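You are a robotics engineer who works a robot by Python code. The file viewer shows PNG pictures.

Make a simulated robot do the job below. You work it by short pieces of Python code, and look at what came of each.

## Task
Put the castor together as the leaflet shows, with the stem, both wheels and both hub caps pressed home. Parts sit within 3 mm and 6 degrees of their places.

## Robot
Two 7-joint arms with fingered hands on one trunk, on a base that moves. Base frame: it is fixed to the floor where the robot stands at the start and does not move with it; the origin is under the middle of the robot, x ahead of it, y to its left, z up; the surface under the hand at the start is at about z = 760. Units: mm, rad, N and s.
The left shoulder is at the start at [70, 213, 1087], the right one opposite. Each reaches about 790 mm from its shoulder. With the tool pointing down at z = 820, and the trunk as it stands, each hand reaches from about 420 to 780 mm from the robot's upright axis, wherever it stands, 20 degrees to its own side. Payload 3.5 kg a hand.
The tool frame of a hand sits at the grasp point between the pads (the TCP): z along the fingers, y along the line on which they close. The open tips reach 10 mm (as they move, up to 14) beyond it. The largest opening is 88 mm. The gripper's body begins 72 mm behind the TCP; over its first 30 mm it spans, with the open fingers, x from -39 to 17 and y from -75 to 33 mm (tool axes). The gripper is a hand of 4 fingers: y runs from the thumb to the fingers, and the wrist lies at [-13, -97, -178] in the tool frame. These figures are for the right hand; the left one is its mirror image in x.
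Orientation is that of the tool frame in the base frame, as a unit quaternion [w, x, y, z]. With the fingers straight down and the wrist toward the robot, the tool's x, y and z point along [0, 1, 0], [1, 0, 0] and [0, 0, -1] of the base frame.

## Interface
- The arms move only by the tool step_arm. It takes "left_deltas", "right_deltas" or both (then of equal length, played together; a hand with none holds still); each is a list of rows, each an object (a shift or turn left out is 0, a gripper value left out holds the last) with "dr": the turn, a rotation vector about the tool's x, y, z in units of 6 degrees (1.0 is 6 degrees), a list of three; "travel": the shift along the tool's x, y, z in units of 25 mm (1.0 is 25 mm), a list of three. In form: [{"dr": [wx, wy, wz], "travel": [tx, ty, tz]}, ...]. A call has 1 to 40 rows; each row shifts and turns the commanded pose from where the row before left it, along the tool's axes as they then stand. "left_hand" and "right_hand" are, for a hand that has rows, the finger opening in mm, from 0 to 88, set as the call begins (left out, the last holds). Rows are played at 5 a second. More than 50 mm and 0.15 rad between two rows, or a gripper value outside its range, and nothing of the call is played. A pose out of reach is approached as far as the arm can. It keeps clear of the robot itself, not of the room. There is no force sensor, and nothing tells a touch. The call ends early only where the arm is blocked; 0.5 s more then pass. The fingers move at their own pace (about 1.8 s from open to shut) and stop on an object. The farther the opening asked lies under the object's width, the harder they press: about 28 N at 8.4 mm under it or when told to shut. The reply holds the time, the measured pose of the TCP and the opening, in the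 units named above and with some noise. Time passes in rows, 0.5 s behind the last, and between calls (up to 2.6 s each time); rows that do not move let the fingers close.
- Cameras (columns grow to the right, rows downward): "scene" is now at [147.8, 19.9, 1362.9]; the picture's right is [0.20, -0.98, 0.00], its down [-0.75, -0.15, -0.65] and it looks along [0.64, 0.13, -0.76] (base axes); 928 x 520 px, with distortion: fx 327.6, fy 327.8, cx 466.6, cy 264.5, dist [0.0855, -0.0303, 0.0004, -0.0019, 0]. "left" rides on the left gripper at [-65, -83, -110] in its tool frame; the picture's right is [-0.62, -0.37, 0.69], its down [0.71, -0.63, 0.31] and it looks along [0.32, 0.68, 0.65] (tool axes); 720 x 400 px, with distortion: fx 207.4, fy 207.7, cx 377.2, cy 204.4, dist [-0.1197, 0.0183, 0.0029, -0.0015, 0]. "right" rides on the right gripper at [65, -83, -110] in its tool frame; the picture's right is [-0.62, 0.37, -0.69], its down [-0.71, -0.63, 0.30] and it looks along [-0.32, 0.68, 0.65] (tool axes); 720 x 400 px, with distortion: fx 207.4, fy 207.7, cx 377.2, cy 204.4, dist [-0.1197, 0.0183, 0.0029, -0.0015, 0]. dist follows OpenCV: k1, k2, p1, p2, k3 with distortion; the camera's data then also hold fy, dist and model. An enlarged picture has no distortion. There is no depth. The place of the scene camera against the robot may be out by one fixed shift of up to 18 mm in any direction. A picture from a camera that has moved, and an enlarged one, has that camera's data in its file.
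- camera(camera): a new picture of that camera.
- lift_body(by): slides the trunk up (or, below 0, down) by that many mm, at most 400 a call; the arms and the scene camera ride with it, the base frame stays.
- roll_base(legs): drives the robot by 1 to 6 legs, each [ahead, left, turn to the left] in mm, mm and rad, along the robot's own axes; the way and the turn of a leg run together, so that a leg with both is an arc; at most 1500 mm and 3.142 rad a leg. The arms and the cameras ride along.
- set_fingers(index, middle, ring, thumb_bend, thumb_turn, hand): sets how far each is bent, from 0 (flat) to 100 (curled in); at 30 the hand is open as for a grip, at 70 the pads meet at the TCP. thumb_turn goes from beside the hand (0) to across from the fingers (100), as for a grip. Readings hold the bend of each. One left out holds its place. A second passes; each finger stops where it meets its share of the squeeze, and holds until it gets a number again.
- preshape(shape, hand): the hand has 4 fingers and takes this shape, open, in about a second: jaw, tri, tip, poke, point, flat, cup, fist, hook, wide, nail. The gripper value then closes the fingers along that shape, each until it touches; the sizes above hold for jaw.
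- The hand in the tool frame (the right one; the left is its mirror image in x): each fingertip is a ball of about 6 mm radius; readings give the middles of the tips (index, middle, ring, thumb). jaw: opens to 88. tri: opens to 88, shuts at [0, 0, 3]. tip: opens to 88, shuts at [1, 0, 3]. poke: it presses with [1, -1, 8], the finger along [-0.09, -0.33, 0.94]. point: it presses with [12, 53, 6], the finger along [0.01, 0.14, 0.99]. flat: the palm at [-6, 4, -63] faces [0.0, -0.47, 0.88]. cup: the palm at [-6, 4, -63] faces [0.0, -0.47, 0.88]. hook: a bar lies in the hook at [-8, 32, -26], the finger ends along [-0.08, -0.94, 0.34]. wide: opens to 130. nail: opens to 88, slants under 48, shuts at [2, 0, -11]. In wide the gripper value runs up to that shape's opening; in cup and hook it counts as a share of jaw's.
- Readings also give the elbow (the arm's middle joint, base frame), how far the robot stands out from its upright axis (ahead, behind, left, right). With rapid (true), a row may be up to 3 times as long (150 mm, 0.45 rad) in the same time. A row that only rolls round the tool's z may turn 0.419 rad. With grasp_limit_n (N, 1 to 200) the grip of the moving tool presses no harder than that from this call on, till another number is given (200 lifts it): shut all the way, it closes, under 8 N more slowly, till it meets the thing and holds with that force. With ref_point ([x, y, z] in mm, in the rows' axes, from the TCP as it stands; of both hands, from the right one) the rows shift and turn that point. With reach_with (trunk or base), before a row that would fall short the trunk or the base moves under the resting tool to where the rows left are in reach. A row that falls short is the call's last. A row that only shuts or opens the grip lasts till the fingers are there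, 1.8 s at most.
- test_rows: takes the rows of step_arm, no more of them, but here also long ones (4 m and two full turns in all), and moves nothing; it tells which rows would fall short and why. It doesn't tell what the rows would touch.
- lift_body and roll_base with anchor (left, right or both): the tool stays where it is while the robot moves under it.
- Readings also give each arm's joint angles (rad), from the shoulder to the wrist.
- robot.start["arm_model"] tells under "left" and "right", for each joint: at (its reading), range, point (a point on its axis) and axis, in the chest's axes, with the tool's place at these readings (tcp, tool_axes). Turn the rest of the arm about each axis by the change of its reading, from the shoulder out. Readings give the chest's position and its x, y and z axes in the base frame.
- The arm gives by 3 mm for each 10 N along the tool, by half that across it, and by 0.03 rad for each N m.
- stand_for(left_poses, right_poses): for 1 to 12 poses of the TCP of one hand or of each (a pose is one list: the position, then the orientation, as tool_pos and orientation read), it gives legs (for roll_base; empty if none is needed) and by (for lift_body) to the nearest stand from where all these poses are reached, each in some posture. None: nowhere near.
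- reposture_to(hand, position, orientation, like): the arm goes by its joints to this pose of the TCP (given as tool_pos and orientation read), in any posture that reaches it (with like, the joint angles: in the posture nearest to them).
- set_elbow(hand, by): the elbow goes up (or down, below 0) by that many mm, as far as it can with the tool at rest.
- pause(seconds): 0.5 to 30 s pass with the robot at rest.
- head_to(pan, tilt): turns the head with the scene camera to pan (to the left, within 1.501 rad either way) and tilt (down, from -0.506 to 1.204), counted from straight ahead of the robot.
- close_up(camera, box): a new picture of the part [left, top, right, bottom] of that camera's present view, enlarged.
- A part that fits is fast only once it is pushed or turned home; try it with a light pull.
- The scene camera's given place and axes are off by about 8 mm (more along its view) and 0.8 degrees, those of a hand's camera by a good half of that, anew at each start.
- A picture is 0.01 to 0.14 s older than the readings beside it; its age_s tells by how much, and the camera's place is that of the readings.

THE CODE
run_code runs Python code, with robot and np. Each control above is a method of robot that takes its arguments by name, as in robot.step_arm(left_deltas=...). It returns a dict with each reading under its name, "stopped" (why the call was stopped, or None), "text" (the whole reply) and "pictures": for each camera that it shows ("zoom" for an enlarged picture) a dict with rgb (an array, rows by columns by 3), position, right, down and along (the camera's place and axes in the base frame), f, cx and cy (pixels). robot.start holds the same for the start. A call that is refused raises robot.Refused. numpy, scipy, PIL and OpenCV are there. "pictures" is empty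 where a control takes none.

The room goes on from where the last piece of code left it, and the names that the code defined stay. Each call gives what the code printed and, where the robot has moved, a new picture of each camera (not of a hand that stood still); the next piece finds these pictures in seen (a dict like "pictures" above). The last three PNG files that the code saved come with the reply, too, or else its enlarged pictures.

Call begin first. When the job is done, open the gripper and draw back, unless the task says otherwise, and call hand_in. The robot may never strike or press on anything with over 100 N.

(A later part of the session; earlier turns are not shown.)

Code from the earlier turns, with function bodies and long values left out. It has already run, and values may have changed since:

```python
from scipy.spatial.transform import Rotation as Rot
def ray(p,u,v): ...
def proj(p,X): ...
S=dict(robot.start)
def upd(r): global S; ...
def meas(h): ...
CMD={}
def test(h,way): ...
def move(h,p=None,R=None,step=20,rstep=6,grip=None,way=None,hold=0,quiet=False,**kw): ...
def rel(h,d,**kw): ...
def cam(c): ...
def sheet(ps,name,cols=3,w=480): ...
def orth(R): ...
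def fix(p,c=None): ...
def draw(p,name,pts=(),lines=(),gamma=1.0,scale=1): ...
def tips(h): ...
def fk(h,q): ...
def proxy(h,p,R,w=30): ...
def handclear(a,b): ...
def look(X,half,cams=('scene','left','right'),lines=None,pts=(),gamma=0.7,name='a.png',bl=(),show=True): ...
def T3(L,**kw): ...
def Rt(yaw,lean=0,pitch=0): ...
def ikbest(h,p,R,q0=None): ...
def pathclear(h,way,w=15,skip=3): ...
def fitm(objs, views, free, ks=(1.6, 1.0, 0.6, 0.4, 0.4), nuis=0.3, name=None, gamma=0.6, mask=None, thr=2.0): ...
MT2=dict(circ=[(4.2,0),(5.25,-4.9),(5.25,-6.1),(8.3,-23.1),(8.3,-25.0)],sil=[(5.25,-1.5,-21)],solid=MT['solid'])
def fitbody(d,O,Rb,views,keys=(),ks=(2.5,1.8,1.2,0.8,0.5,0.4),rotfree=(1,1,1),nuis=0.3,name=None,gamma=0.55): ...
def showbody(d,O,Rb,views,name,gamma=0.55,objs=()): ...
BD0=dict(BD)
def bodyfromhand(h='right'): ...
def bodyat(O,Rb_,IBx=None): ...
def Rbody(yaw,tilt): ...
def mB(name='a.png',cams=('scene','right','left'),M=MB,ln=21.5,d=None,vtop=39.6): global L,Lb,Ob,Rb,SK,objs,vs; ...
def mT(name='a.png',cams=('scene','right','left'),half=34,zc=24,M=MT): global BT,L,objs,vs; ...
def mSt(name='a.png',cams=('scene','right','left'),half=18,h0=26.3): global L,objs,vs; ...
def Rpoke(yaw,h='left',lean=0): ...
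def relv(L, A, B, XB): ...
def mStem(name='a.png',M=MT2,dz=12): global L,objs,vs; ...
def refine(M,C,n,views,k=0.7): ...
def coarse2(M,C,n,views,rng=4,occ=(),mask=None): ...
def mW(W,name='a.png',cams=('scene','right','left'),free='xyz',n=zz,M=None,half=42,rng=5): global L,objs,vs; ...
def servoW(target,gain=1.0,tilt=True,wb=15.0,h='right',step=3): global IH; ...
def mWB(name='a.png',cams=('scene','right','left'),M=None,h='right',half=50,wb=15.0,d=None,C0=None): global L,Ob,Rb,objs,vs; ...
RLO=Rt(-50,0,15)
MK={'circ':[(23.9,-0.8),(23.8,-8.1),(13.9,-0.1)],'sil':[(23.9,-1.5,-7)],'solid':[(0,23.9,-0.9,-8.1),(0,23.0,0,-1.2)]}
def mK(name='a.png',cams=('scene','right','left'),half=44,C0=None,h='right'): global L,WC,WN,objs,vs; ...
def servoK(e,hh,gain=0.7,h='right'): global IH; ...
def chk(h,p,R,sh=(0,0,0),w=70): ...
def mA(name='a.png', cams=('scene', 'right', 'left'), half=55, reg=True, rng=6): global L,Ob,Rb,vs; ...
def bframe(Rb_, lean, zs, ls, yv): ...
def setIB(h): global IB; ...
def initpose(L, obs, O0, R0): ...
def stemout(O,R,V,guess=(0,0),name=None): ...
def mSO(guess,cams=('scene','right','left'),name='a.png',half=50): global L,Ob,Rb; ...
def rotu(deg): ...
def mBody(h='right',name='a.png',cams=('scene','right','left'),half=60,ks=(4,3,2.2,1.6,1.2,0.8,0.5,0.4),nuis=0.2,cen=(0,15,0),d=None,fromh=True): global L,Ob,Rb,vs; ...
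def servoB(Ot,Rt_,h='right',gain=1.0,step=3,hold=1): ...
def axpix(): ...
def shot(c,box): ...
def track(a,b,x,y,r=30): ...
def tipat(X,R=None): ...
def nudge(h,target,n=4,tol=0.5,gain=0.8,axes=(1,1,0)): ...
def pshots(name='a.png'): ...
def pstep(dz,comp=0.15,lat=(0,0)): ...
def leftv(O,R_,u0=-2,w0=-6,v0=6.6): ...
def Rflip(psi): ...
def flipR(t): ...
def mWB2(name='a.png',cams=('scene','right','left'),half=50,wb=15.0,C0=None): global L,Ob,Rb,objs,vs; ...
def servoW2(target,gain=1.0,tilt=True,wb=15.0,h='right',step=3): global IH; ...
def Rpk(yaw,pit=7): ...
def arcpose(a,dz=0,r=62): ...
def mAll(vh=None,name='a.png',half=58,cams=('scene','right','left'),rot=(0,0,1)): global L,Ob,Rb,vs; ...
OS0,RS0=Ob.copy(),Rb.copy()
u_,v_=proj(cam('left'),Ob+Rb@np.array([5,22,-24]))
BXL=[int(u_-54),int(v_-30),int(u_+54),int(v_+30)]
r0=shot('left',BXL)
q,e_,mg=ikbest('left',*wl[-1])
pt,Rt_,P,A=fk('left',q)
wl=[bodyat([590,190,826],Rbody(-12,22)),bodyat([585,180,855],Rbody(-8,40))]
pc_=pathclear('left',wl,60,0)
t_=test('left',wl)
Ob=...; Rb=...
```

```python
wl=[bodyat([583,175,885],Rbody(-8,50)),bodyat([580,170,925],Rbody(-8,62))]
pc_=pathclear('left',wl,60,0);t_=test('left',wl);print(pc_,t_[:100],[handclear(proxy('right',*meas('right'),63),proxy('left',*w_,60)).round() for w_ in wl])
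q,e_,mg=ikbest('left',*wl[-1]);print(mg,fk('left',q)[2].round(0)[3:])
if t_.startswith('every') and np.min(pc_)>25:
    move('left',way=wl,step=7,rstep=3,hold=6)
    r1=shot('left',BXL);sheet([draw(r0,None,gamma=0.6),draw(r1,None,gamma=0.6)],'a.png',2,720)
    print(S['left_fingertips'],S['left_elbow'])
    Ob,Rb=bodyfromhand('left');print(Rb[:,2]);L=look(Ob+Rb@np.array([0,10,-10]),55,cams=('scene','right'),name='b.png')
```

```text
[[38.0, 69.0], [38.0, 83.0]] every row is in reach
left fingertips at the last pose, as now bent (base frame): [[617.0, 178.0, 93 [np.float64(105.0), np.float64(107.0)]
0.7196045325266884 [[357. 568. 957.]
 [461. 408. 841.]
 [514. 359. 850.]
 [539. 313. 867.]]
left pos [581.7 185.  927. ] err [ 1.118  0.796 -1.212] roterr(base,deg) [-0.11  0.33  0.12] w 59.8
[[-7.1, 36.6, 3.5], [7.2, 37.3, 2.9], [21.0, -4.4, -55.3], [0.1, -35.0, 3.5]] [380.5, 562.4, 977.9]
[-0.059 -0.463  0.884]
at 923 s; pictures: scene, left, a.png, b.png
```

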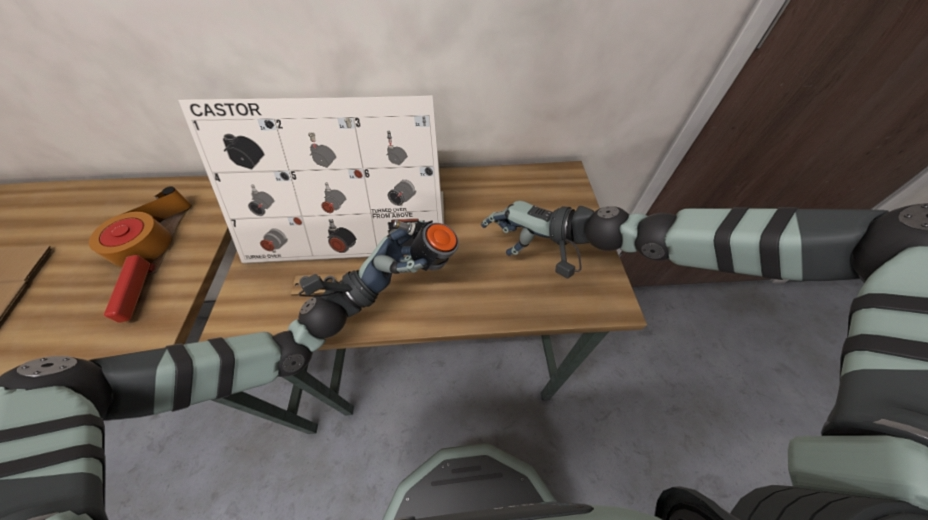

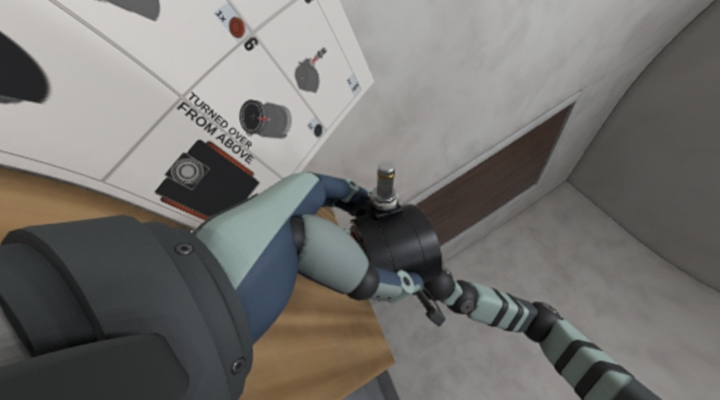

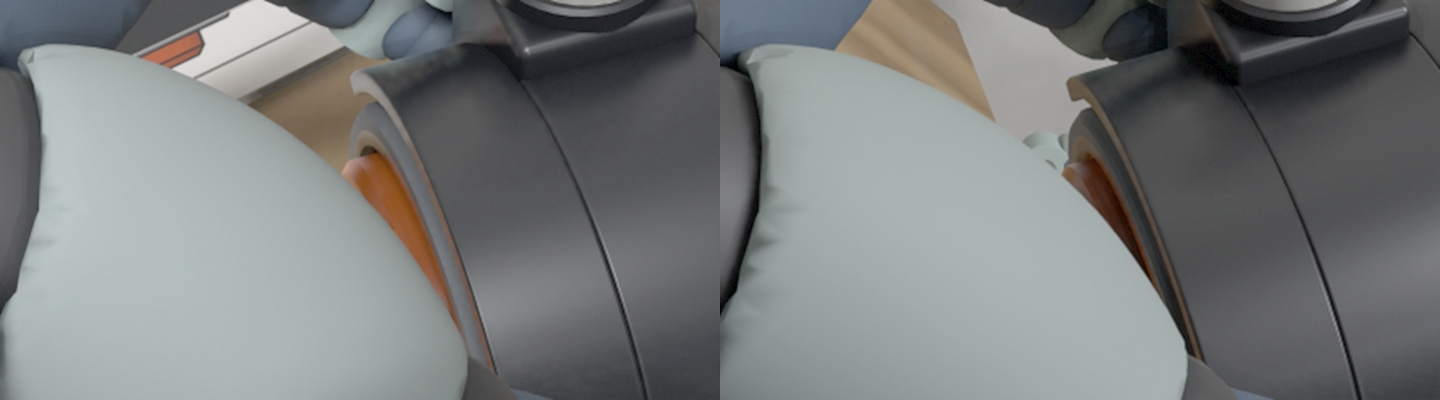

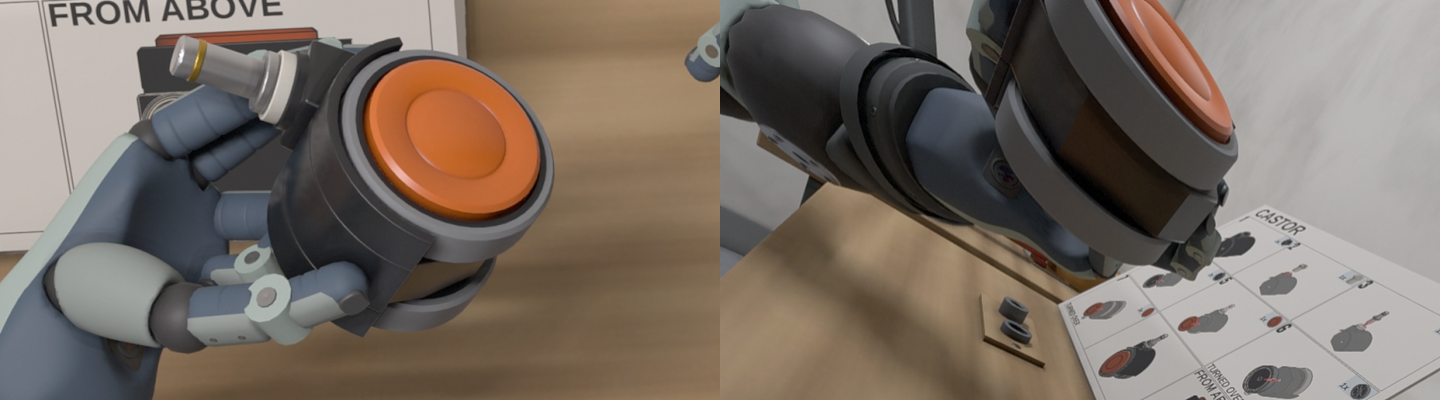

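```python
OS=np.array([606,198,791.7])
wl=[bodyat([583,175,885],Rbody(-8,50)),bodyat([585,180,855],Rbody(-8,38)),bodyat([590,190,828],Rbody(-12,20)),bodyat([595,200,818],Rbody(-18,0)),bodyat([600,200,820],Rbody(-55,-42)),bodyat([604,200,818],Rbody(-95,-72)),bodyat(OS+[0,0,14],RS0)]
pc_=pathclear('left',wl,60,0);t_=test('left',wl);print(pc_,t_[:100])
if t_.startswith('every') and np.min(pc_)>25:
    move('left',way=wl,step=8,rstep=3.5,hold=3)
    print(S['left_fingertips'],S['left_gripper_width'])
    Ob,Rb=bodyfromhand('left')
    L=look(Ob+Rb@np.array([5,10,0]),55,show=False)
    ob,vv=fitm([(MK,coarse2(MK,Ob-28.6*Rb[:,2],-Rb[:,2],[L['scene'],L['right']],5)[0],-Rb[:,2])],[L['scene'],L['right']],['xyzt'],ks=(2.2,1.6,1,0.6,0.4,0.4),nuis=0.5,name='b.png')
    print(Ob,Rb[:,2],ob[0][1]-28.6*ob[0][2])
    mBody('left',cen=(0,15,0),half=58,name='a.png')
```

```text
[[38.0, 83.0], [38.0, 70.0], [48.0, 57.0], [49.0, 53.0], [49.0, 53.0], [53.0, 71.0], [38.0, 79.0]] every row is in reach
left fingertips at the last pose, as now bent (base frame): [[578.0, 174.0, 79
left pos [595.3 205.8 807. ] err [ 1.294  0.447 -2.506] roterr(base,deg) [-0.3   0.24  0.05] w 0.3
[[-6.3, 2.8, 2.2], [7.2, 0.4, 2.9], [21.0, -4.4, -55.3], [0.2, -2.9, 2.2]] 0.3
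 obj 0 C [605.07 201.85 834.13] n [0.003 0.006 1.   ] inl ['20/42', '63/109']
 view shifts [[0.2, -0.0, 0.1], [-0.2, 0.0, -0.1]]
[607.285 198.438 803.182] [-0.004 -0.005 -1.   ] [604.995 201.682 805.527]
body O [608.07 201.14 802.46] u [-0.414 -0.908 -0.063] v [-0.91   0.415 -0.008] w [ 0.034  0.054 -0.998] inl 214 / 355 shifts [[-0.8, -0.7, -0.5], [0.1, 0.3, 0.9], [0.6, 0.4, -0.3]]
tips in body [[4.0, 16.9, 0.8], [0.8, 6.1, -7.0], [-6.5, 32.2, -60.5], [-2.1, 12.1, -3.0]]
at 936 s; pictures: scene, left, b.png, a.png
```

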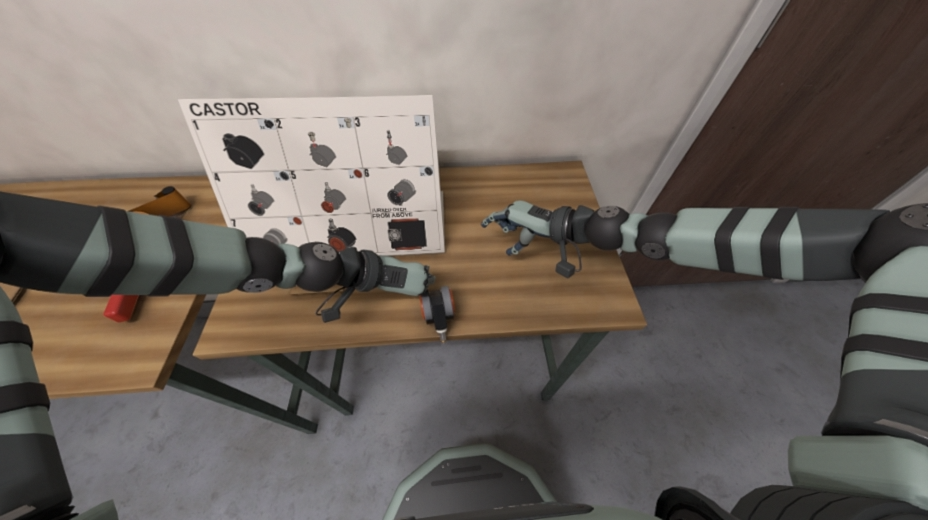

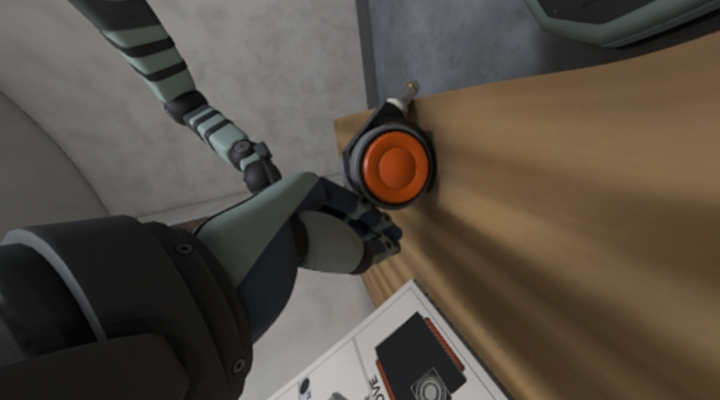

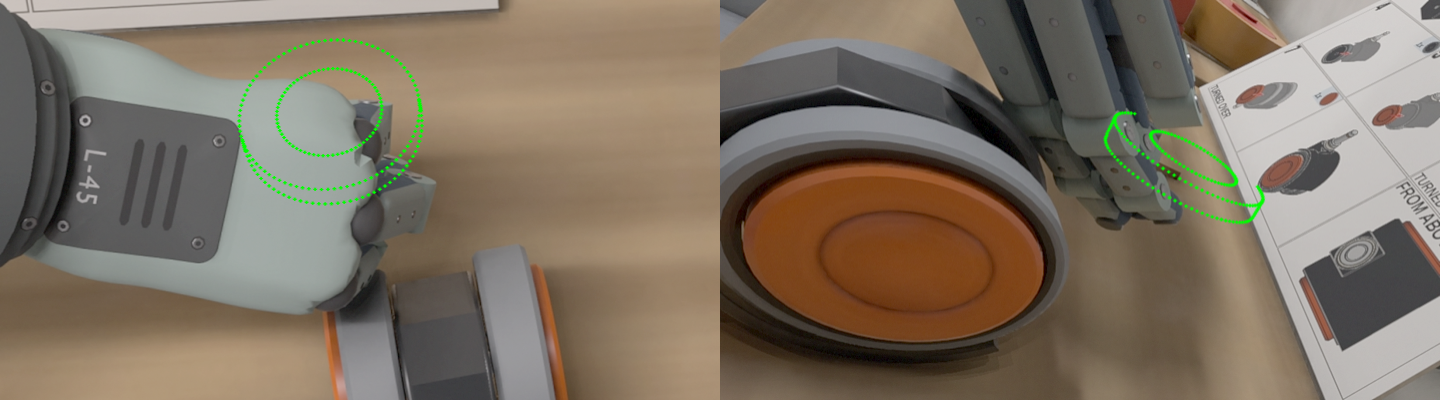

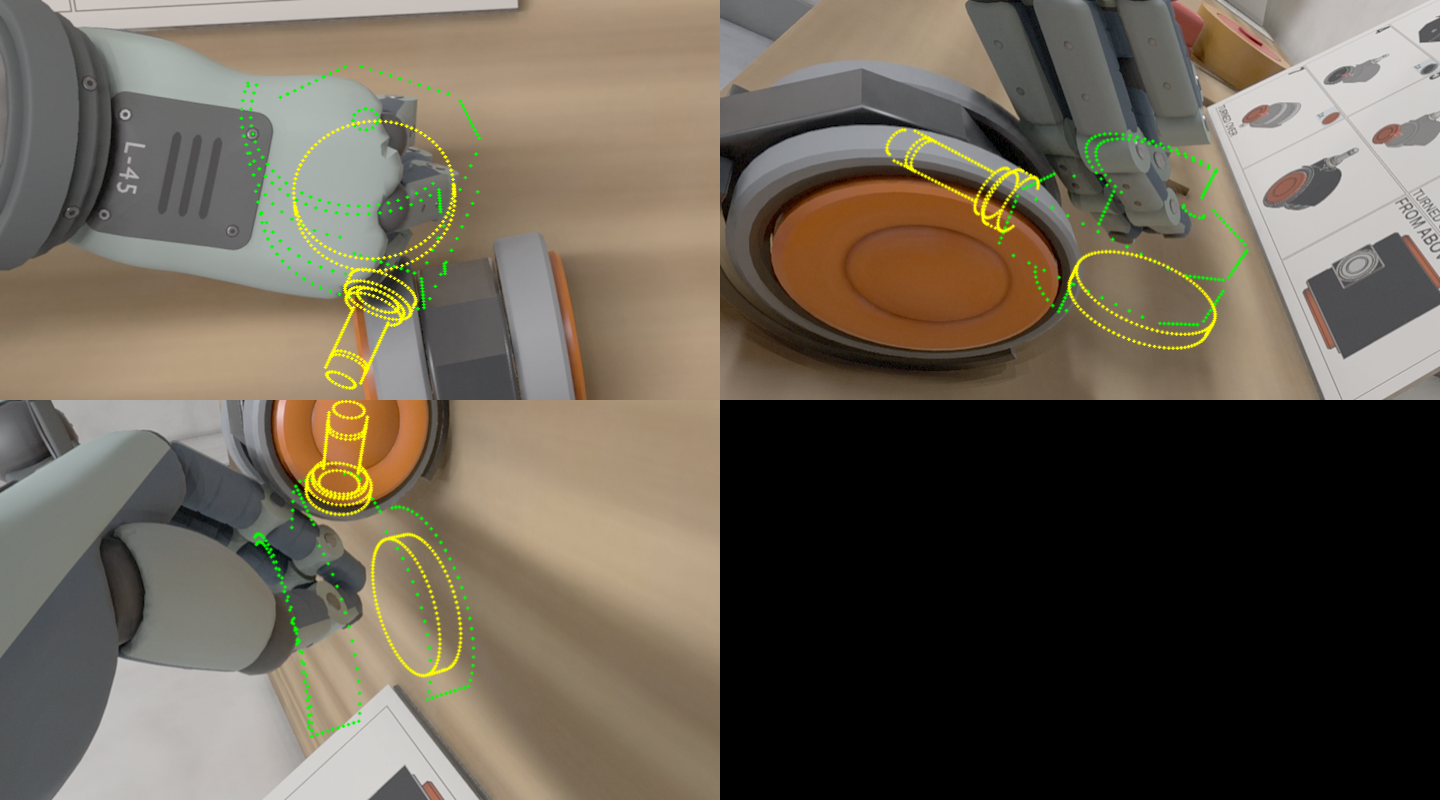

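```python
L=look([540,170,795],80,name='a.png')
p=fix(cam('scene'),'scene')
for uv in ((400,335),(440,333.5),(480,332)):
    o,d=ray(p,*uv);print(o+d*(763-o[2])/d[2])
```

```text
[504.41  250.256 763.   ]
[499.047 176.283 763.   ]
[493.956 101.582 763.   ]
at 936 s; pictures: a.png
```

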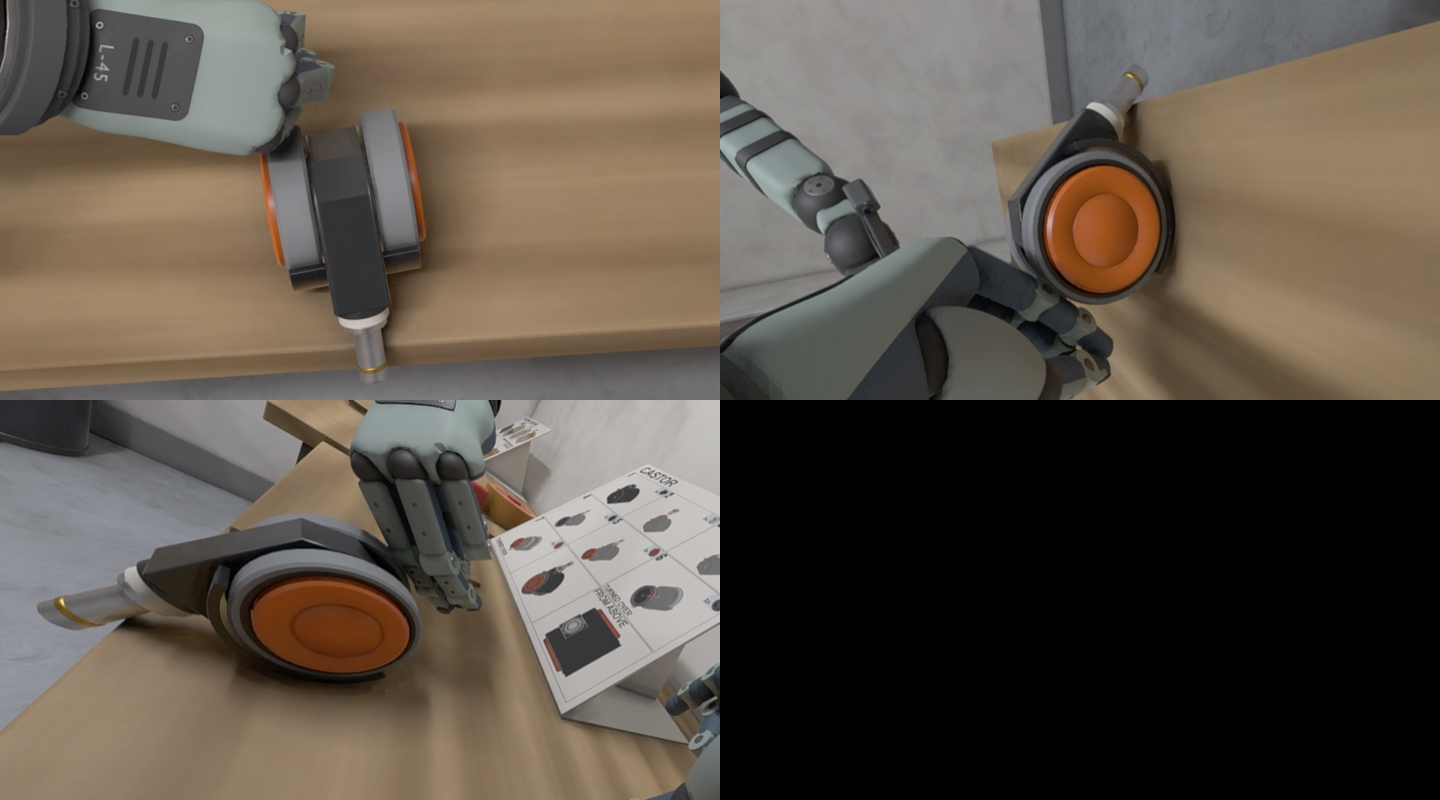

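```python
Kr=T3(L,scene=(418,180),right=(335,627));Kl=T3(L,scene=(270,205),left=(1105,230));Ts=T3(L,scene=(372,378),left=(1139,73),right=(55,617))
O_=0.5*(Kr+Kl);w_=(Kr-Kl)/np.linalg.norm(Kr-Kl);d=Ts-O_;d-=w_*(d@w_);d/=np.linalg.norm(d)
v_=Rot.from_rotvec(w_*np.arctan2(20.7,69.5)).as_matrix()@d;R_=np.stack([np.cross(v_,w_),v_,w_],1);print(O_,np.linalg.norm(Kr-Kl),R_.T.round(2),R_.T@(Ts-O_))
_,Ob,Rb,vs=fitbody(BD0,O_,orth(R_),list(L.values()),ks=(3,2.2,1.6,1.2,0.8,0.5,0.4),nuis=0.3)
showbody(BD0,Ob,Rb,vs,'a.png',objs=[(MK,Ob-28.6*Rb[:,2],-Rb[:,2]),(MK,Ob+28.6*Rb[:,2],Rb[:,2]),(MT2,Ob+Rb@[20.7,69.4,0],Rb[:,1])])
P,r_=proxy('left',*meas('left'),0);Y=(P-Ob)@Rb
print(np.c_[P.round(0),Y.round(0),(np.hypot(np.maximum(np.hypot(Y[:,0],Y[:,1])-31,0),np.maximum(abs(Y[:,2])-27,0))-r_).round(0)])
```

```text
[545.126 146.535 800.487] [0.49 0.49]
[541.105 205.094 796.825] [0.55 0.55]
[481.593 171.561 758.211] [0.31 0.3  0.16]
[543.116 175.815 798.656] 58.81126076631759 [[-0.76 -0.01  0.64]
 [-0.64 -0.09 -0.76]
 [ 0.07 -1.    0.06]] [21.04  70.64  -2.489]
body O [543.44 175.46 799.51] u [-0.786 -0.018  0.617] v [-0.614 -0.088 -0.784] w [ 0.069 -0.996  0.058] inl 276 / 447 shifts [[-0.3, -0.0, -0.2], [0.0, 0.0, 0.1], [0.3, 0.0, 0.0]]
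[[ 595.  200.  805.  -38.  -38.  -20.   14.]
 [ 605.  195.  814.  -40.  -50.  -15.   25.]
 [ 599.  211.  805.  -41.  -42.  -31.   20.]
 [ 574.  195.  826.   -8.  -41.  -16.   -1.]
 [ 586.  192.  843.   -7.  -61.  -11.   19.]
 [ 587.  227.  826.  -19.  -52.  -46.   19.]
 [ 579.  251.  851.    3.  -69.  -69.   39.]
 [ 549.  206.  856.   30.  -50.  -27.    9.]
 [ 566.  198.  872.   26.  -73.  -17.   28.]
 [ 556.  238.  883.   41.  -79.  -57.   35.]
 [ 555.  277.  903.   53.  -97.  -94.   69.]
 [ 546.  308.  931.   77. -116. -124.  101.]
 [ 538.  335.  953.   96. -131. -150.  130.]
 [ 514.  336.  857.   55.  -41. -158.  109.]
 [ 520.  352.  897.   76.  -78. -171.  142.]]
at 936 s; pictures: a.png
```

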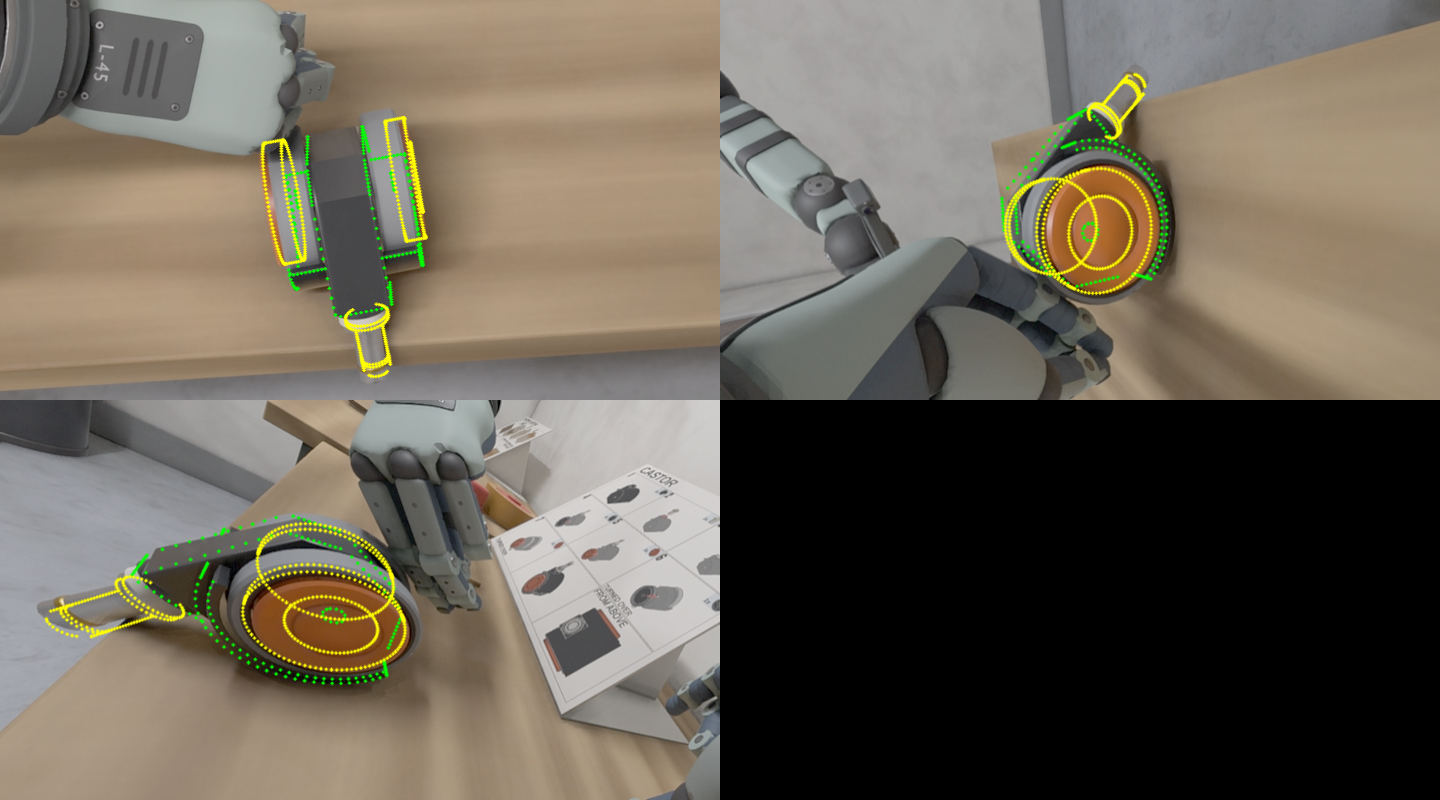

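```python
print(meas('left')); print(meas('right'))
print(tips('left'))
```

```text
(array([595.3, 205.8, 807. ]), array([[ 0.709, -0.39 ,  0.587],
       [-0.303, -0.921, -0.247],
       [ 0.637, -0.003, -0.771]]))
(array([654.9,  50.1, 837.1]), array([[-0.774,  0.612,  0.164],
       [ 0.594,  0.61 ,  0.524],
       [ 0.221,  0.503, -0.836]]))
[[591.033 204.588 801.282]
 [601.951 202.536 809.35 ]
 [579.422 217.124 863.019]
 [597.866 207.867 805.441]]
at 936 s; pictures: none, as the robot has not moved
```

```python
print(CMD['left'][0], meas('left')[0])
rel('left',(15,10,10),step=5)
rel('left',(10,25,35),step=10)
L=look(np.array([535,175,795.]),70,bl=('left',))
```

```text
[594.006 205.353 809.506] [595.3 205.8 807. ]
left pos [609.2 215.5 817.3] err [ 0.194  0.147 -2.206] roterr(base,deg) [-0.25  0.49  0.06] w 0.3
left pos [619.  239.6 851.2] err [-0.006 -0.753 -3.306] roterr(base,deg) [-0.39  0.52  0.13] w 0.3
at 939 s; pictures: scene, left, a.png
```

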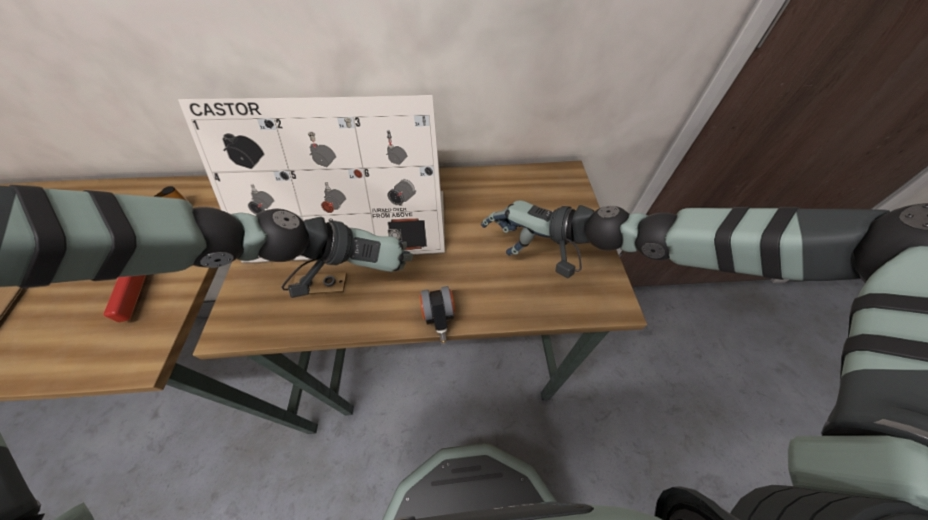

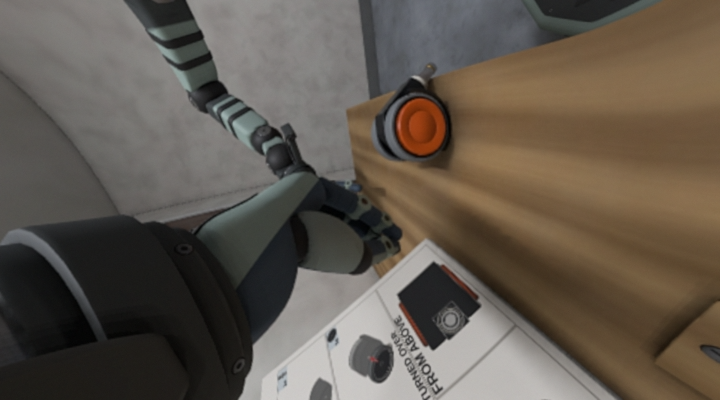

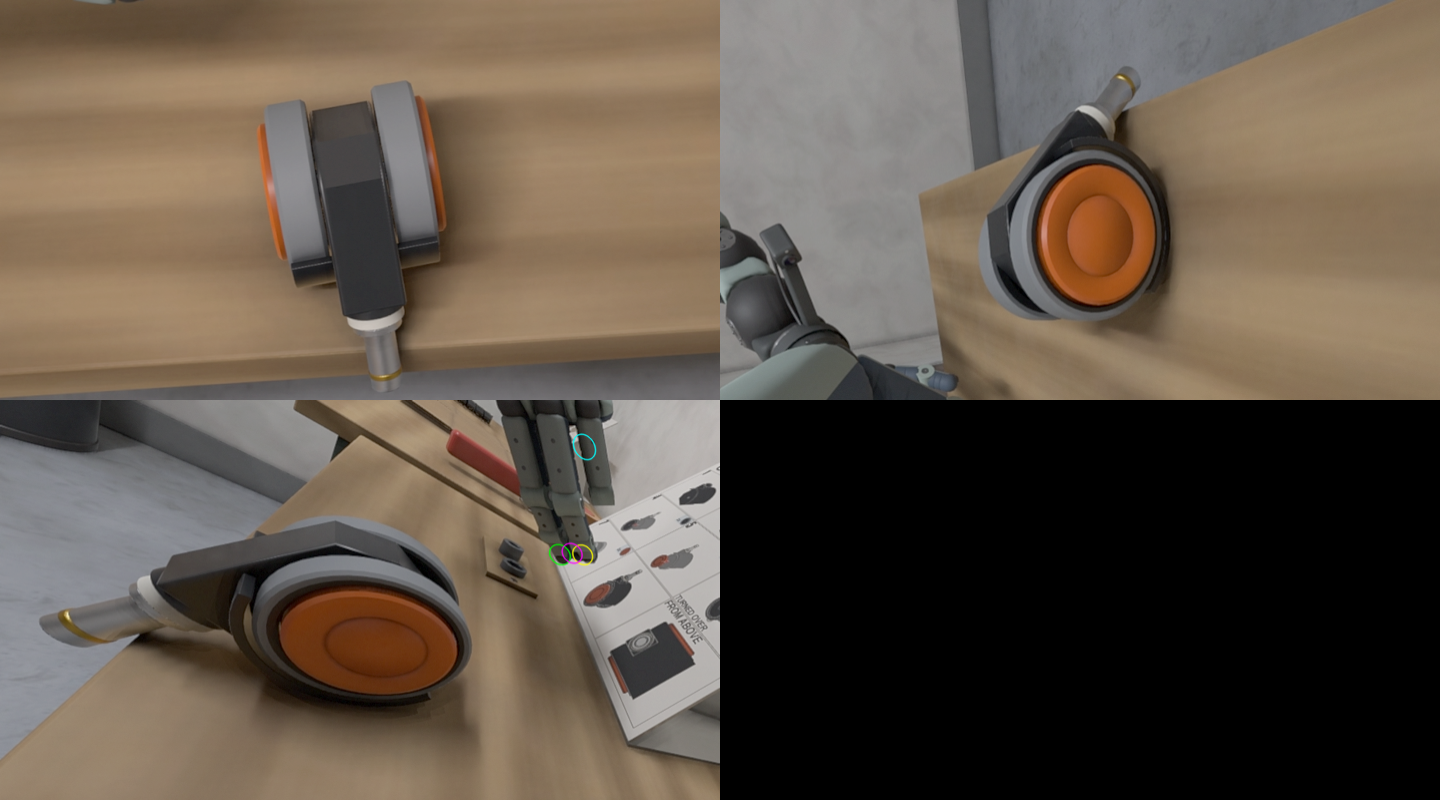

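```python
Ob=np.array([543.3,175.6,798.5])
for h,yaws in (('right',(94,)),('left',(-86,))):
    for yaw in yaws:
        for lean in (0,-10,10):
            for pitch in (0,15,-15):
                R=Rt(yaw,lean,pitch)
                print(h,yaw,lean,pitch,R[:,1].round(2),R[:,2].round(2),[chk(h,p,R,w=76) for p in (Ob+[0,0,70],Ob,Ob+[75,0,0])])
```

```text
right 94 0 0 [-0.07  1.    0.  ] [ 0.  0. -1.] [(0.0, 0.71, [120.0, 164.0]), (0.001, 0.76, [50.0, 129.0]), (0.0, 0.63, [50.0, 64.0])]
right 94 0 15 [-0.07  0.96  0.26] [-0.02  0.26 -0.97] [(0.0, 0.67, [106.0, 160.0]), (0.0, 0.75, [36.0, 124.0]), (0.002, 0.75, [36.0, 60.0])]
right 94 0 -15 [-0.07  0.96 -0.26] [ 0.02 -0.26 -0.97] [(0.0, 0.58, [105.0, 157.0]), (0.001, 0.56, [35.0, 122.0]), (0.0, 0.45, [35.0, 57.0])]
right 94 -10 0 [-0.07  1.    0.  ] [ 0.17  0.01 -0.98] [(0.001, 0.57, [120.0, 170.0]), (0.002, 0.63, [50.0, 135.0]), (0.0, 0.69, [50.0, 70.0])]
right 94 -10 15 [-0.11  0.96  0.25] [ 0.15  0.27 -0.95] [(0.001, 0.56, [106.0, 161.0]), (0.0, 0.64, [36.0, 126.0]), (0.0, 0.79, [36.0, 61.0])]
right 94 -10 -15 [-0.02  0.97 -0.25] [ 0.19 -0.25 -0.95] [(0.001, 0.63, [105.0, 161.0]), (0.002, 0.6, [35.0, 126.0]), (0.0, 0.53, [35.0, 61.0])]
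right 94 10 0 [-0.07  1.    0.  ] [-0.17 -0.01 -0.98] [(0.001, 0.72, [120.0, 158.0]), (0.0, 0.7, [50.0, 122.0]), (0.002, 0.53, [50.0, 58.0])]
right 94 10 15 [-0.02  0.97  0.25] [-0.19  0.25 -0.95] [(0.001, 0.79, [106.0, 148.0]), (0.0, 0.83, [36.0, 112.0]), (0.0, 0.69, [36.0, 48.0])]
right 94 10 -15 [-0.11  0.96 -0.25] [-0.15 -0.27 -0.95] [(0.0, 0.52, [105.0, 153.0]), (0.001, 0.5, [35.0, 118.0]), (0.0, 0.33, [35.0, 53.0])]
left -86 0 0 [ 0.07 -1.    0.  ] [ 0.  0. -1.] [(0.0, 0.57, [120.0, 153.0]), (0.001, 0.63, [50.0, 118.0]), (0.001, 0.79, [50.0, 53.0])]
left -86 0 15 [ 0.07 -0.96  0.26] [ 0.02 -0.26 -0.97] [(0.001, 0.53, [106.0, 161.0]), (0.0, 0.61, [36.0, 125.0]), (0.001, 0.91, [36.0, 61.0])]
left -86 0 -15 [ 0.07 -0.96 -0.26] [-0.02  0.26 -0.97] [(0.0, 0.66, [105.0, 145.0]), (0.001, 0.7, [35.0, 109.0]), (0.0, 0.6, [35.0, 45.0])]
left -86 -10 0 [ 0.07 -1.    0.  ] [-0.17 -0.01 -0.98] [(0.0, 0.7, [120.0, 147.0]), (0.0, 0.76, [50.0, 111.0]), (0.0, 0.71, [50.0, 47.0])]
left -86 -10 15 [ 0.11 -0.96  0.25] [-0.15 -0.27 -0.95] [(0.0, 0.64, [106.0, 152.0]), (0.0, 0.73, [36.0, 117.0]), (0.0, 0.87, [36.0, 52.0])]
left -86 -10 -15 [ 0.02 -0.97 -0.25] [-0.19  0.25 -0.95] [(0.0, 0.7, [105.0, 141.0]), (0.001, 0.67, [35.0, 106.0]), (0.001, 0.51, [35.0, 41.0])]
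left -86 10 0 [ 0.07 -1.    0.  ] [ 0.17  0.01 -0.98] [(0.002, 0.44, [120.0, 159.0]), (0.0, 0.5, [50.0, 124.0]), (0.0, 0.82, [50.0, 59.0])]
left -86 10 15 [ 0.02 -0.97  0.25] [ 0.19 -0.25 -0.95] [(0.0, 0.43, [106.0, 169.0]), (0.0, 0.51, [36.0, 133.0]), (0.0, 0.83, [36.0, 69.0])]
left -86 10 -15 [ 0.11 -0.96 -0.25] [ 0.15  0.27 -0.95] [(0.001, 0.52, [105.0, 149.0]), (0.002, 0.56, [35.0, 114.0]), (0.001, 0.67, [35.0, 49.0])]
at 939 s; pictures: none, as the robot has not moved
```

```python
wayL=[(np.array([605,300,880.]),None),(np.array([600,345,865.]),RLO)]
t=test('left',wayL);print(t[:200],pathclear('left',wayL,w=15))
if t.startswith('every'):
    move('left',way=wayL,step=20)
RG=Rt(94)
wayR=[(np.array([640,60,900.]),None),(Ob+[0,0,85],RG)]
t=test('right',wayR);print(t[:200],pathclear('right',wayR,w=76))
```

```text
every row is in reach
left fingertips at the last pose, as now bent (base frame): [[597.0, 339.0, 860.0], [607.0, 350.0, 859.0], [605.0, 374.0, 914.0], [599.0, 348.0, 859.0]] [[101.0, 107.0], [110.0, 113.0]]
left pos [600.7 346.5 862. ] err [ 0.7  1.5 -3. ] roterr(base,deg) [0.04 0.47 0.04] w 0.3
every row is in reach
right fingertips at the last pose, as now bent (base frame): [[542.0, 212.0, 878.0], [551.0, 173.0, 922.0], [566.0, 171.0, 929.0], [547.0, 139.0, 879.0]] [[59.0, 63.0], [121.0, 75.0]]
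at 942 s; pictures: scene, left
```

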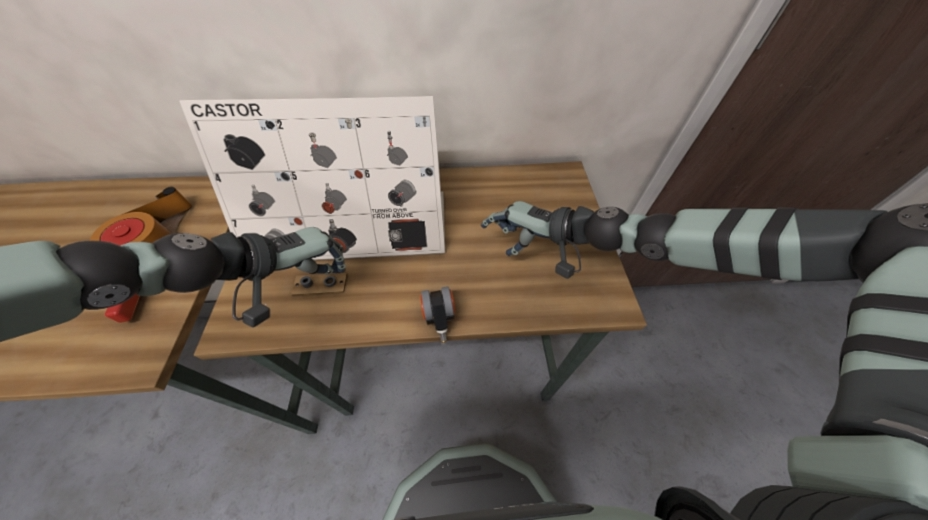

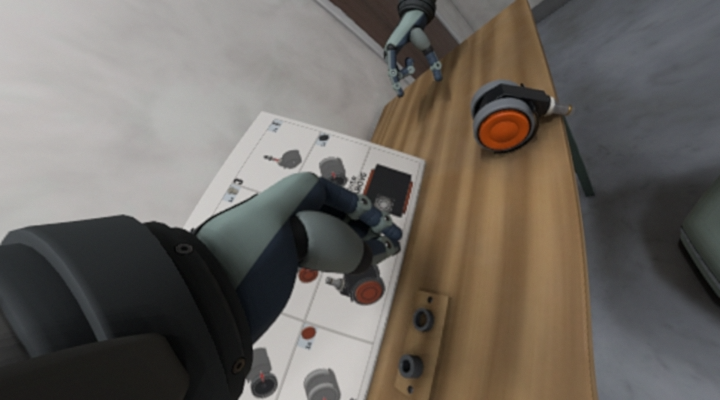

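```python
move('right',np.array([640,60,900.]),None,step=20)
upd(robot.preshape(shape='tri',hand='right'))
move('right',Ob+[0,0,75],RG,step=20,grip=80,hold=2)
print(tips('right'),S['right_fingertips'])
L=look(Ob+[0,0,25],80,bl=('right',),pts=[np.array([545.1,146.5,800.5]),np.array([541.1,205.1,796.8])])
```

```text
right pos [639.1  61.1 897.1] err [-0.9  1.1 -2.9] roterr(base,deg) [ 0.   -0.24 -0.18] w 63.3
right pos [544.6 175.2 872.5] err [ 1.3 -0.4 -1. ] roterr(base,deg) [ 0.11  0.12 -0.22] w 78.4
[[534.864 217.757 869.102]
 [548.363 222.759 869.284]
 [566.513 169.536 919.644]
 [547.731 127.807 870.602]] [[6.9, 43.1, 3.5], [-6.9, 47.2, 3.3], [-21.4, -7.0, -47.2], [0.0, -47.5, 1.8]]
at 947 s; pictures: scene, right, a.png
```

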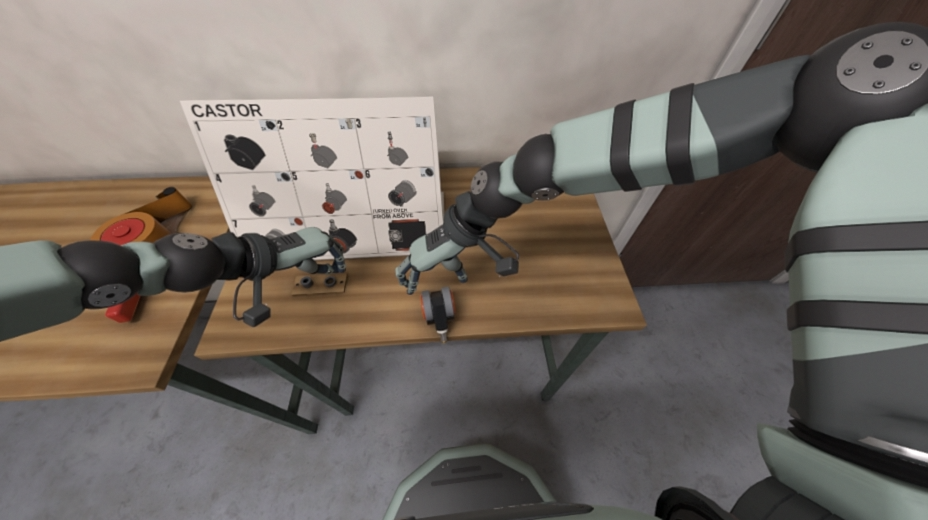

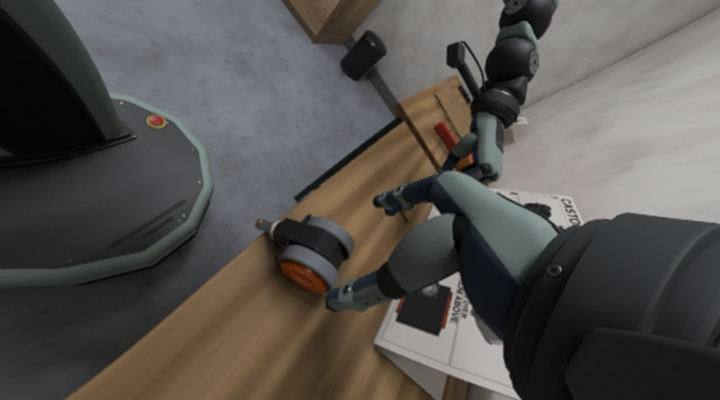

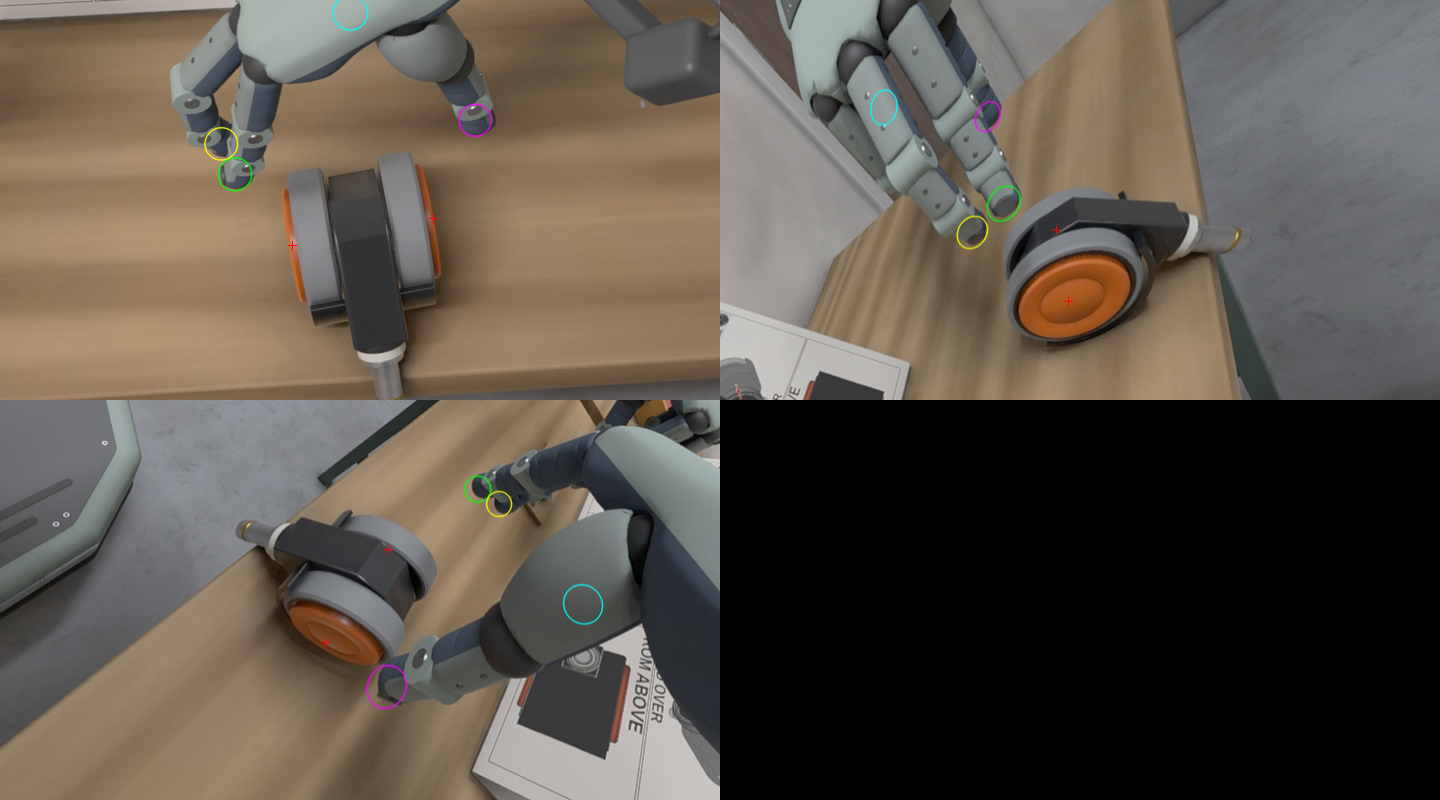

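```python
move('right',np.array([542.8,176.0,826.]),RG,step=10,hold=2)
print(tips('right'))
L=look(Ob+[0,0,15],60,bl=('right',),pts=[np.array([545.1,146.5,800.5]),np.array([541.1,205.1,796.8])])
```

```text
right pos [545.7 175.5 825. ] err [ 2.9 -0.5 -1. ] roterr(base,deg) [-0.11 -0.12 -0.22] w 78.4
[[535.978 218.044 821.398]
 [549.477 223.046 821.616]
 [567.418 170.019 872.256]
 [548.838 128.1   823.298]]
at 949 s; pictures: scene, right, a.png
```

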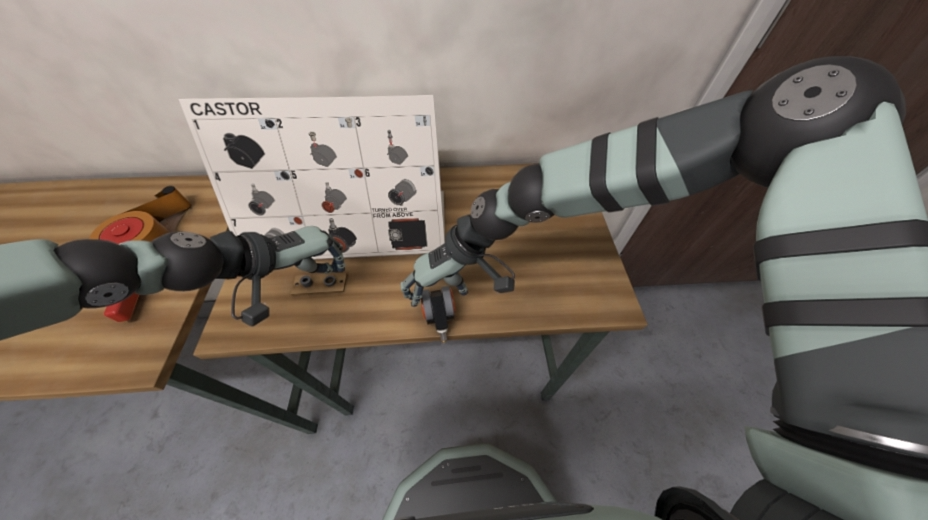

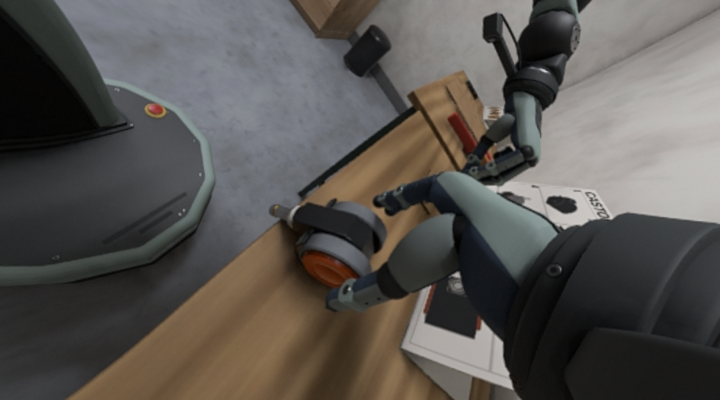

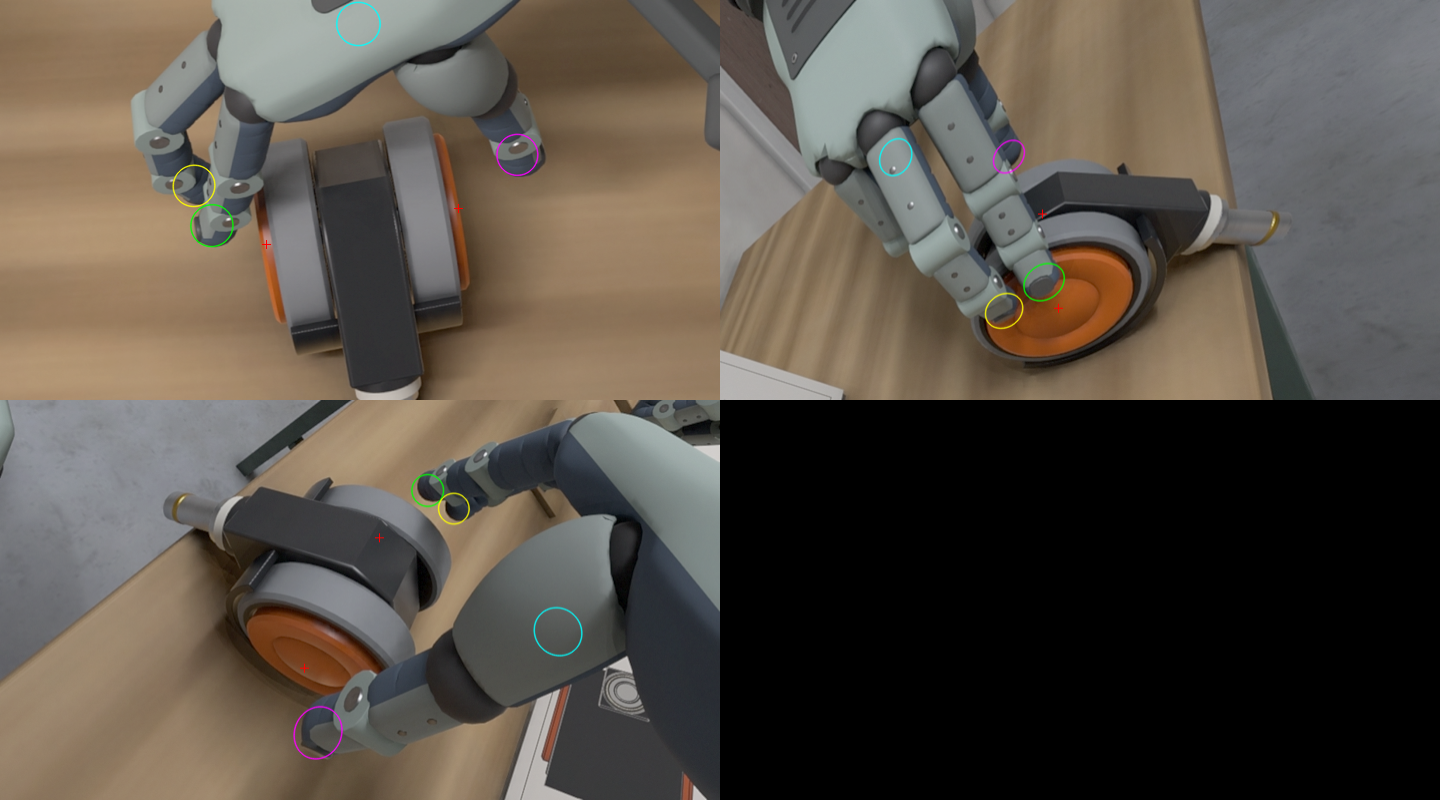

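```python
move('right',np.array([541.3,176.0,806.]),RG,step=5,hold=2)
print(tips('right'))
L=look(Ob+[0,0,10],55,bl=('right',),pts=[np.array([545.1,146.5,800.5]),np.array([541.1,205.1,796.8])])
```

```text
right pos [542.6 177.2 805.7] err [ 1.3  1.2 -0.3] roterr(base,deg) [-0.11 -0.12 -0.22] w 78.4
[[532.878 219.744 802.098]
 [546.377 224.746 802.316]
 [564.318 171.719 852.956]
 [545.738 129.8   803.998]]
at 951 s; pictures: scene, right, a.png
```

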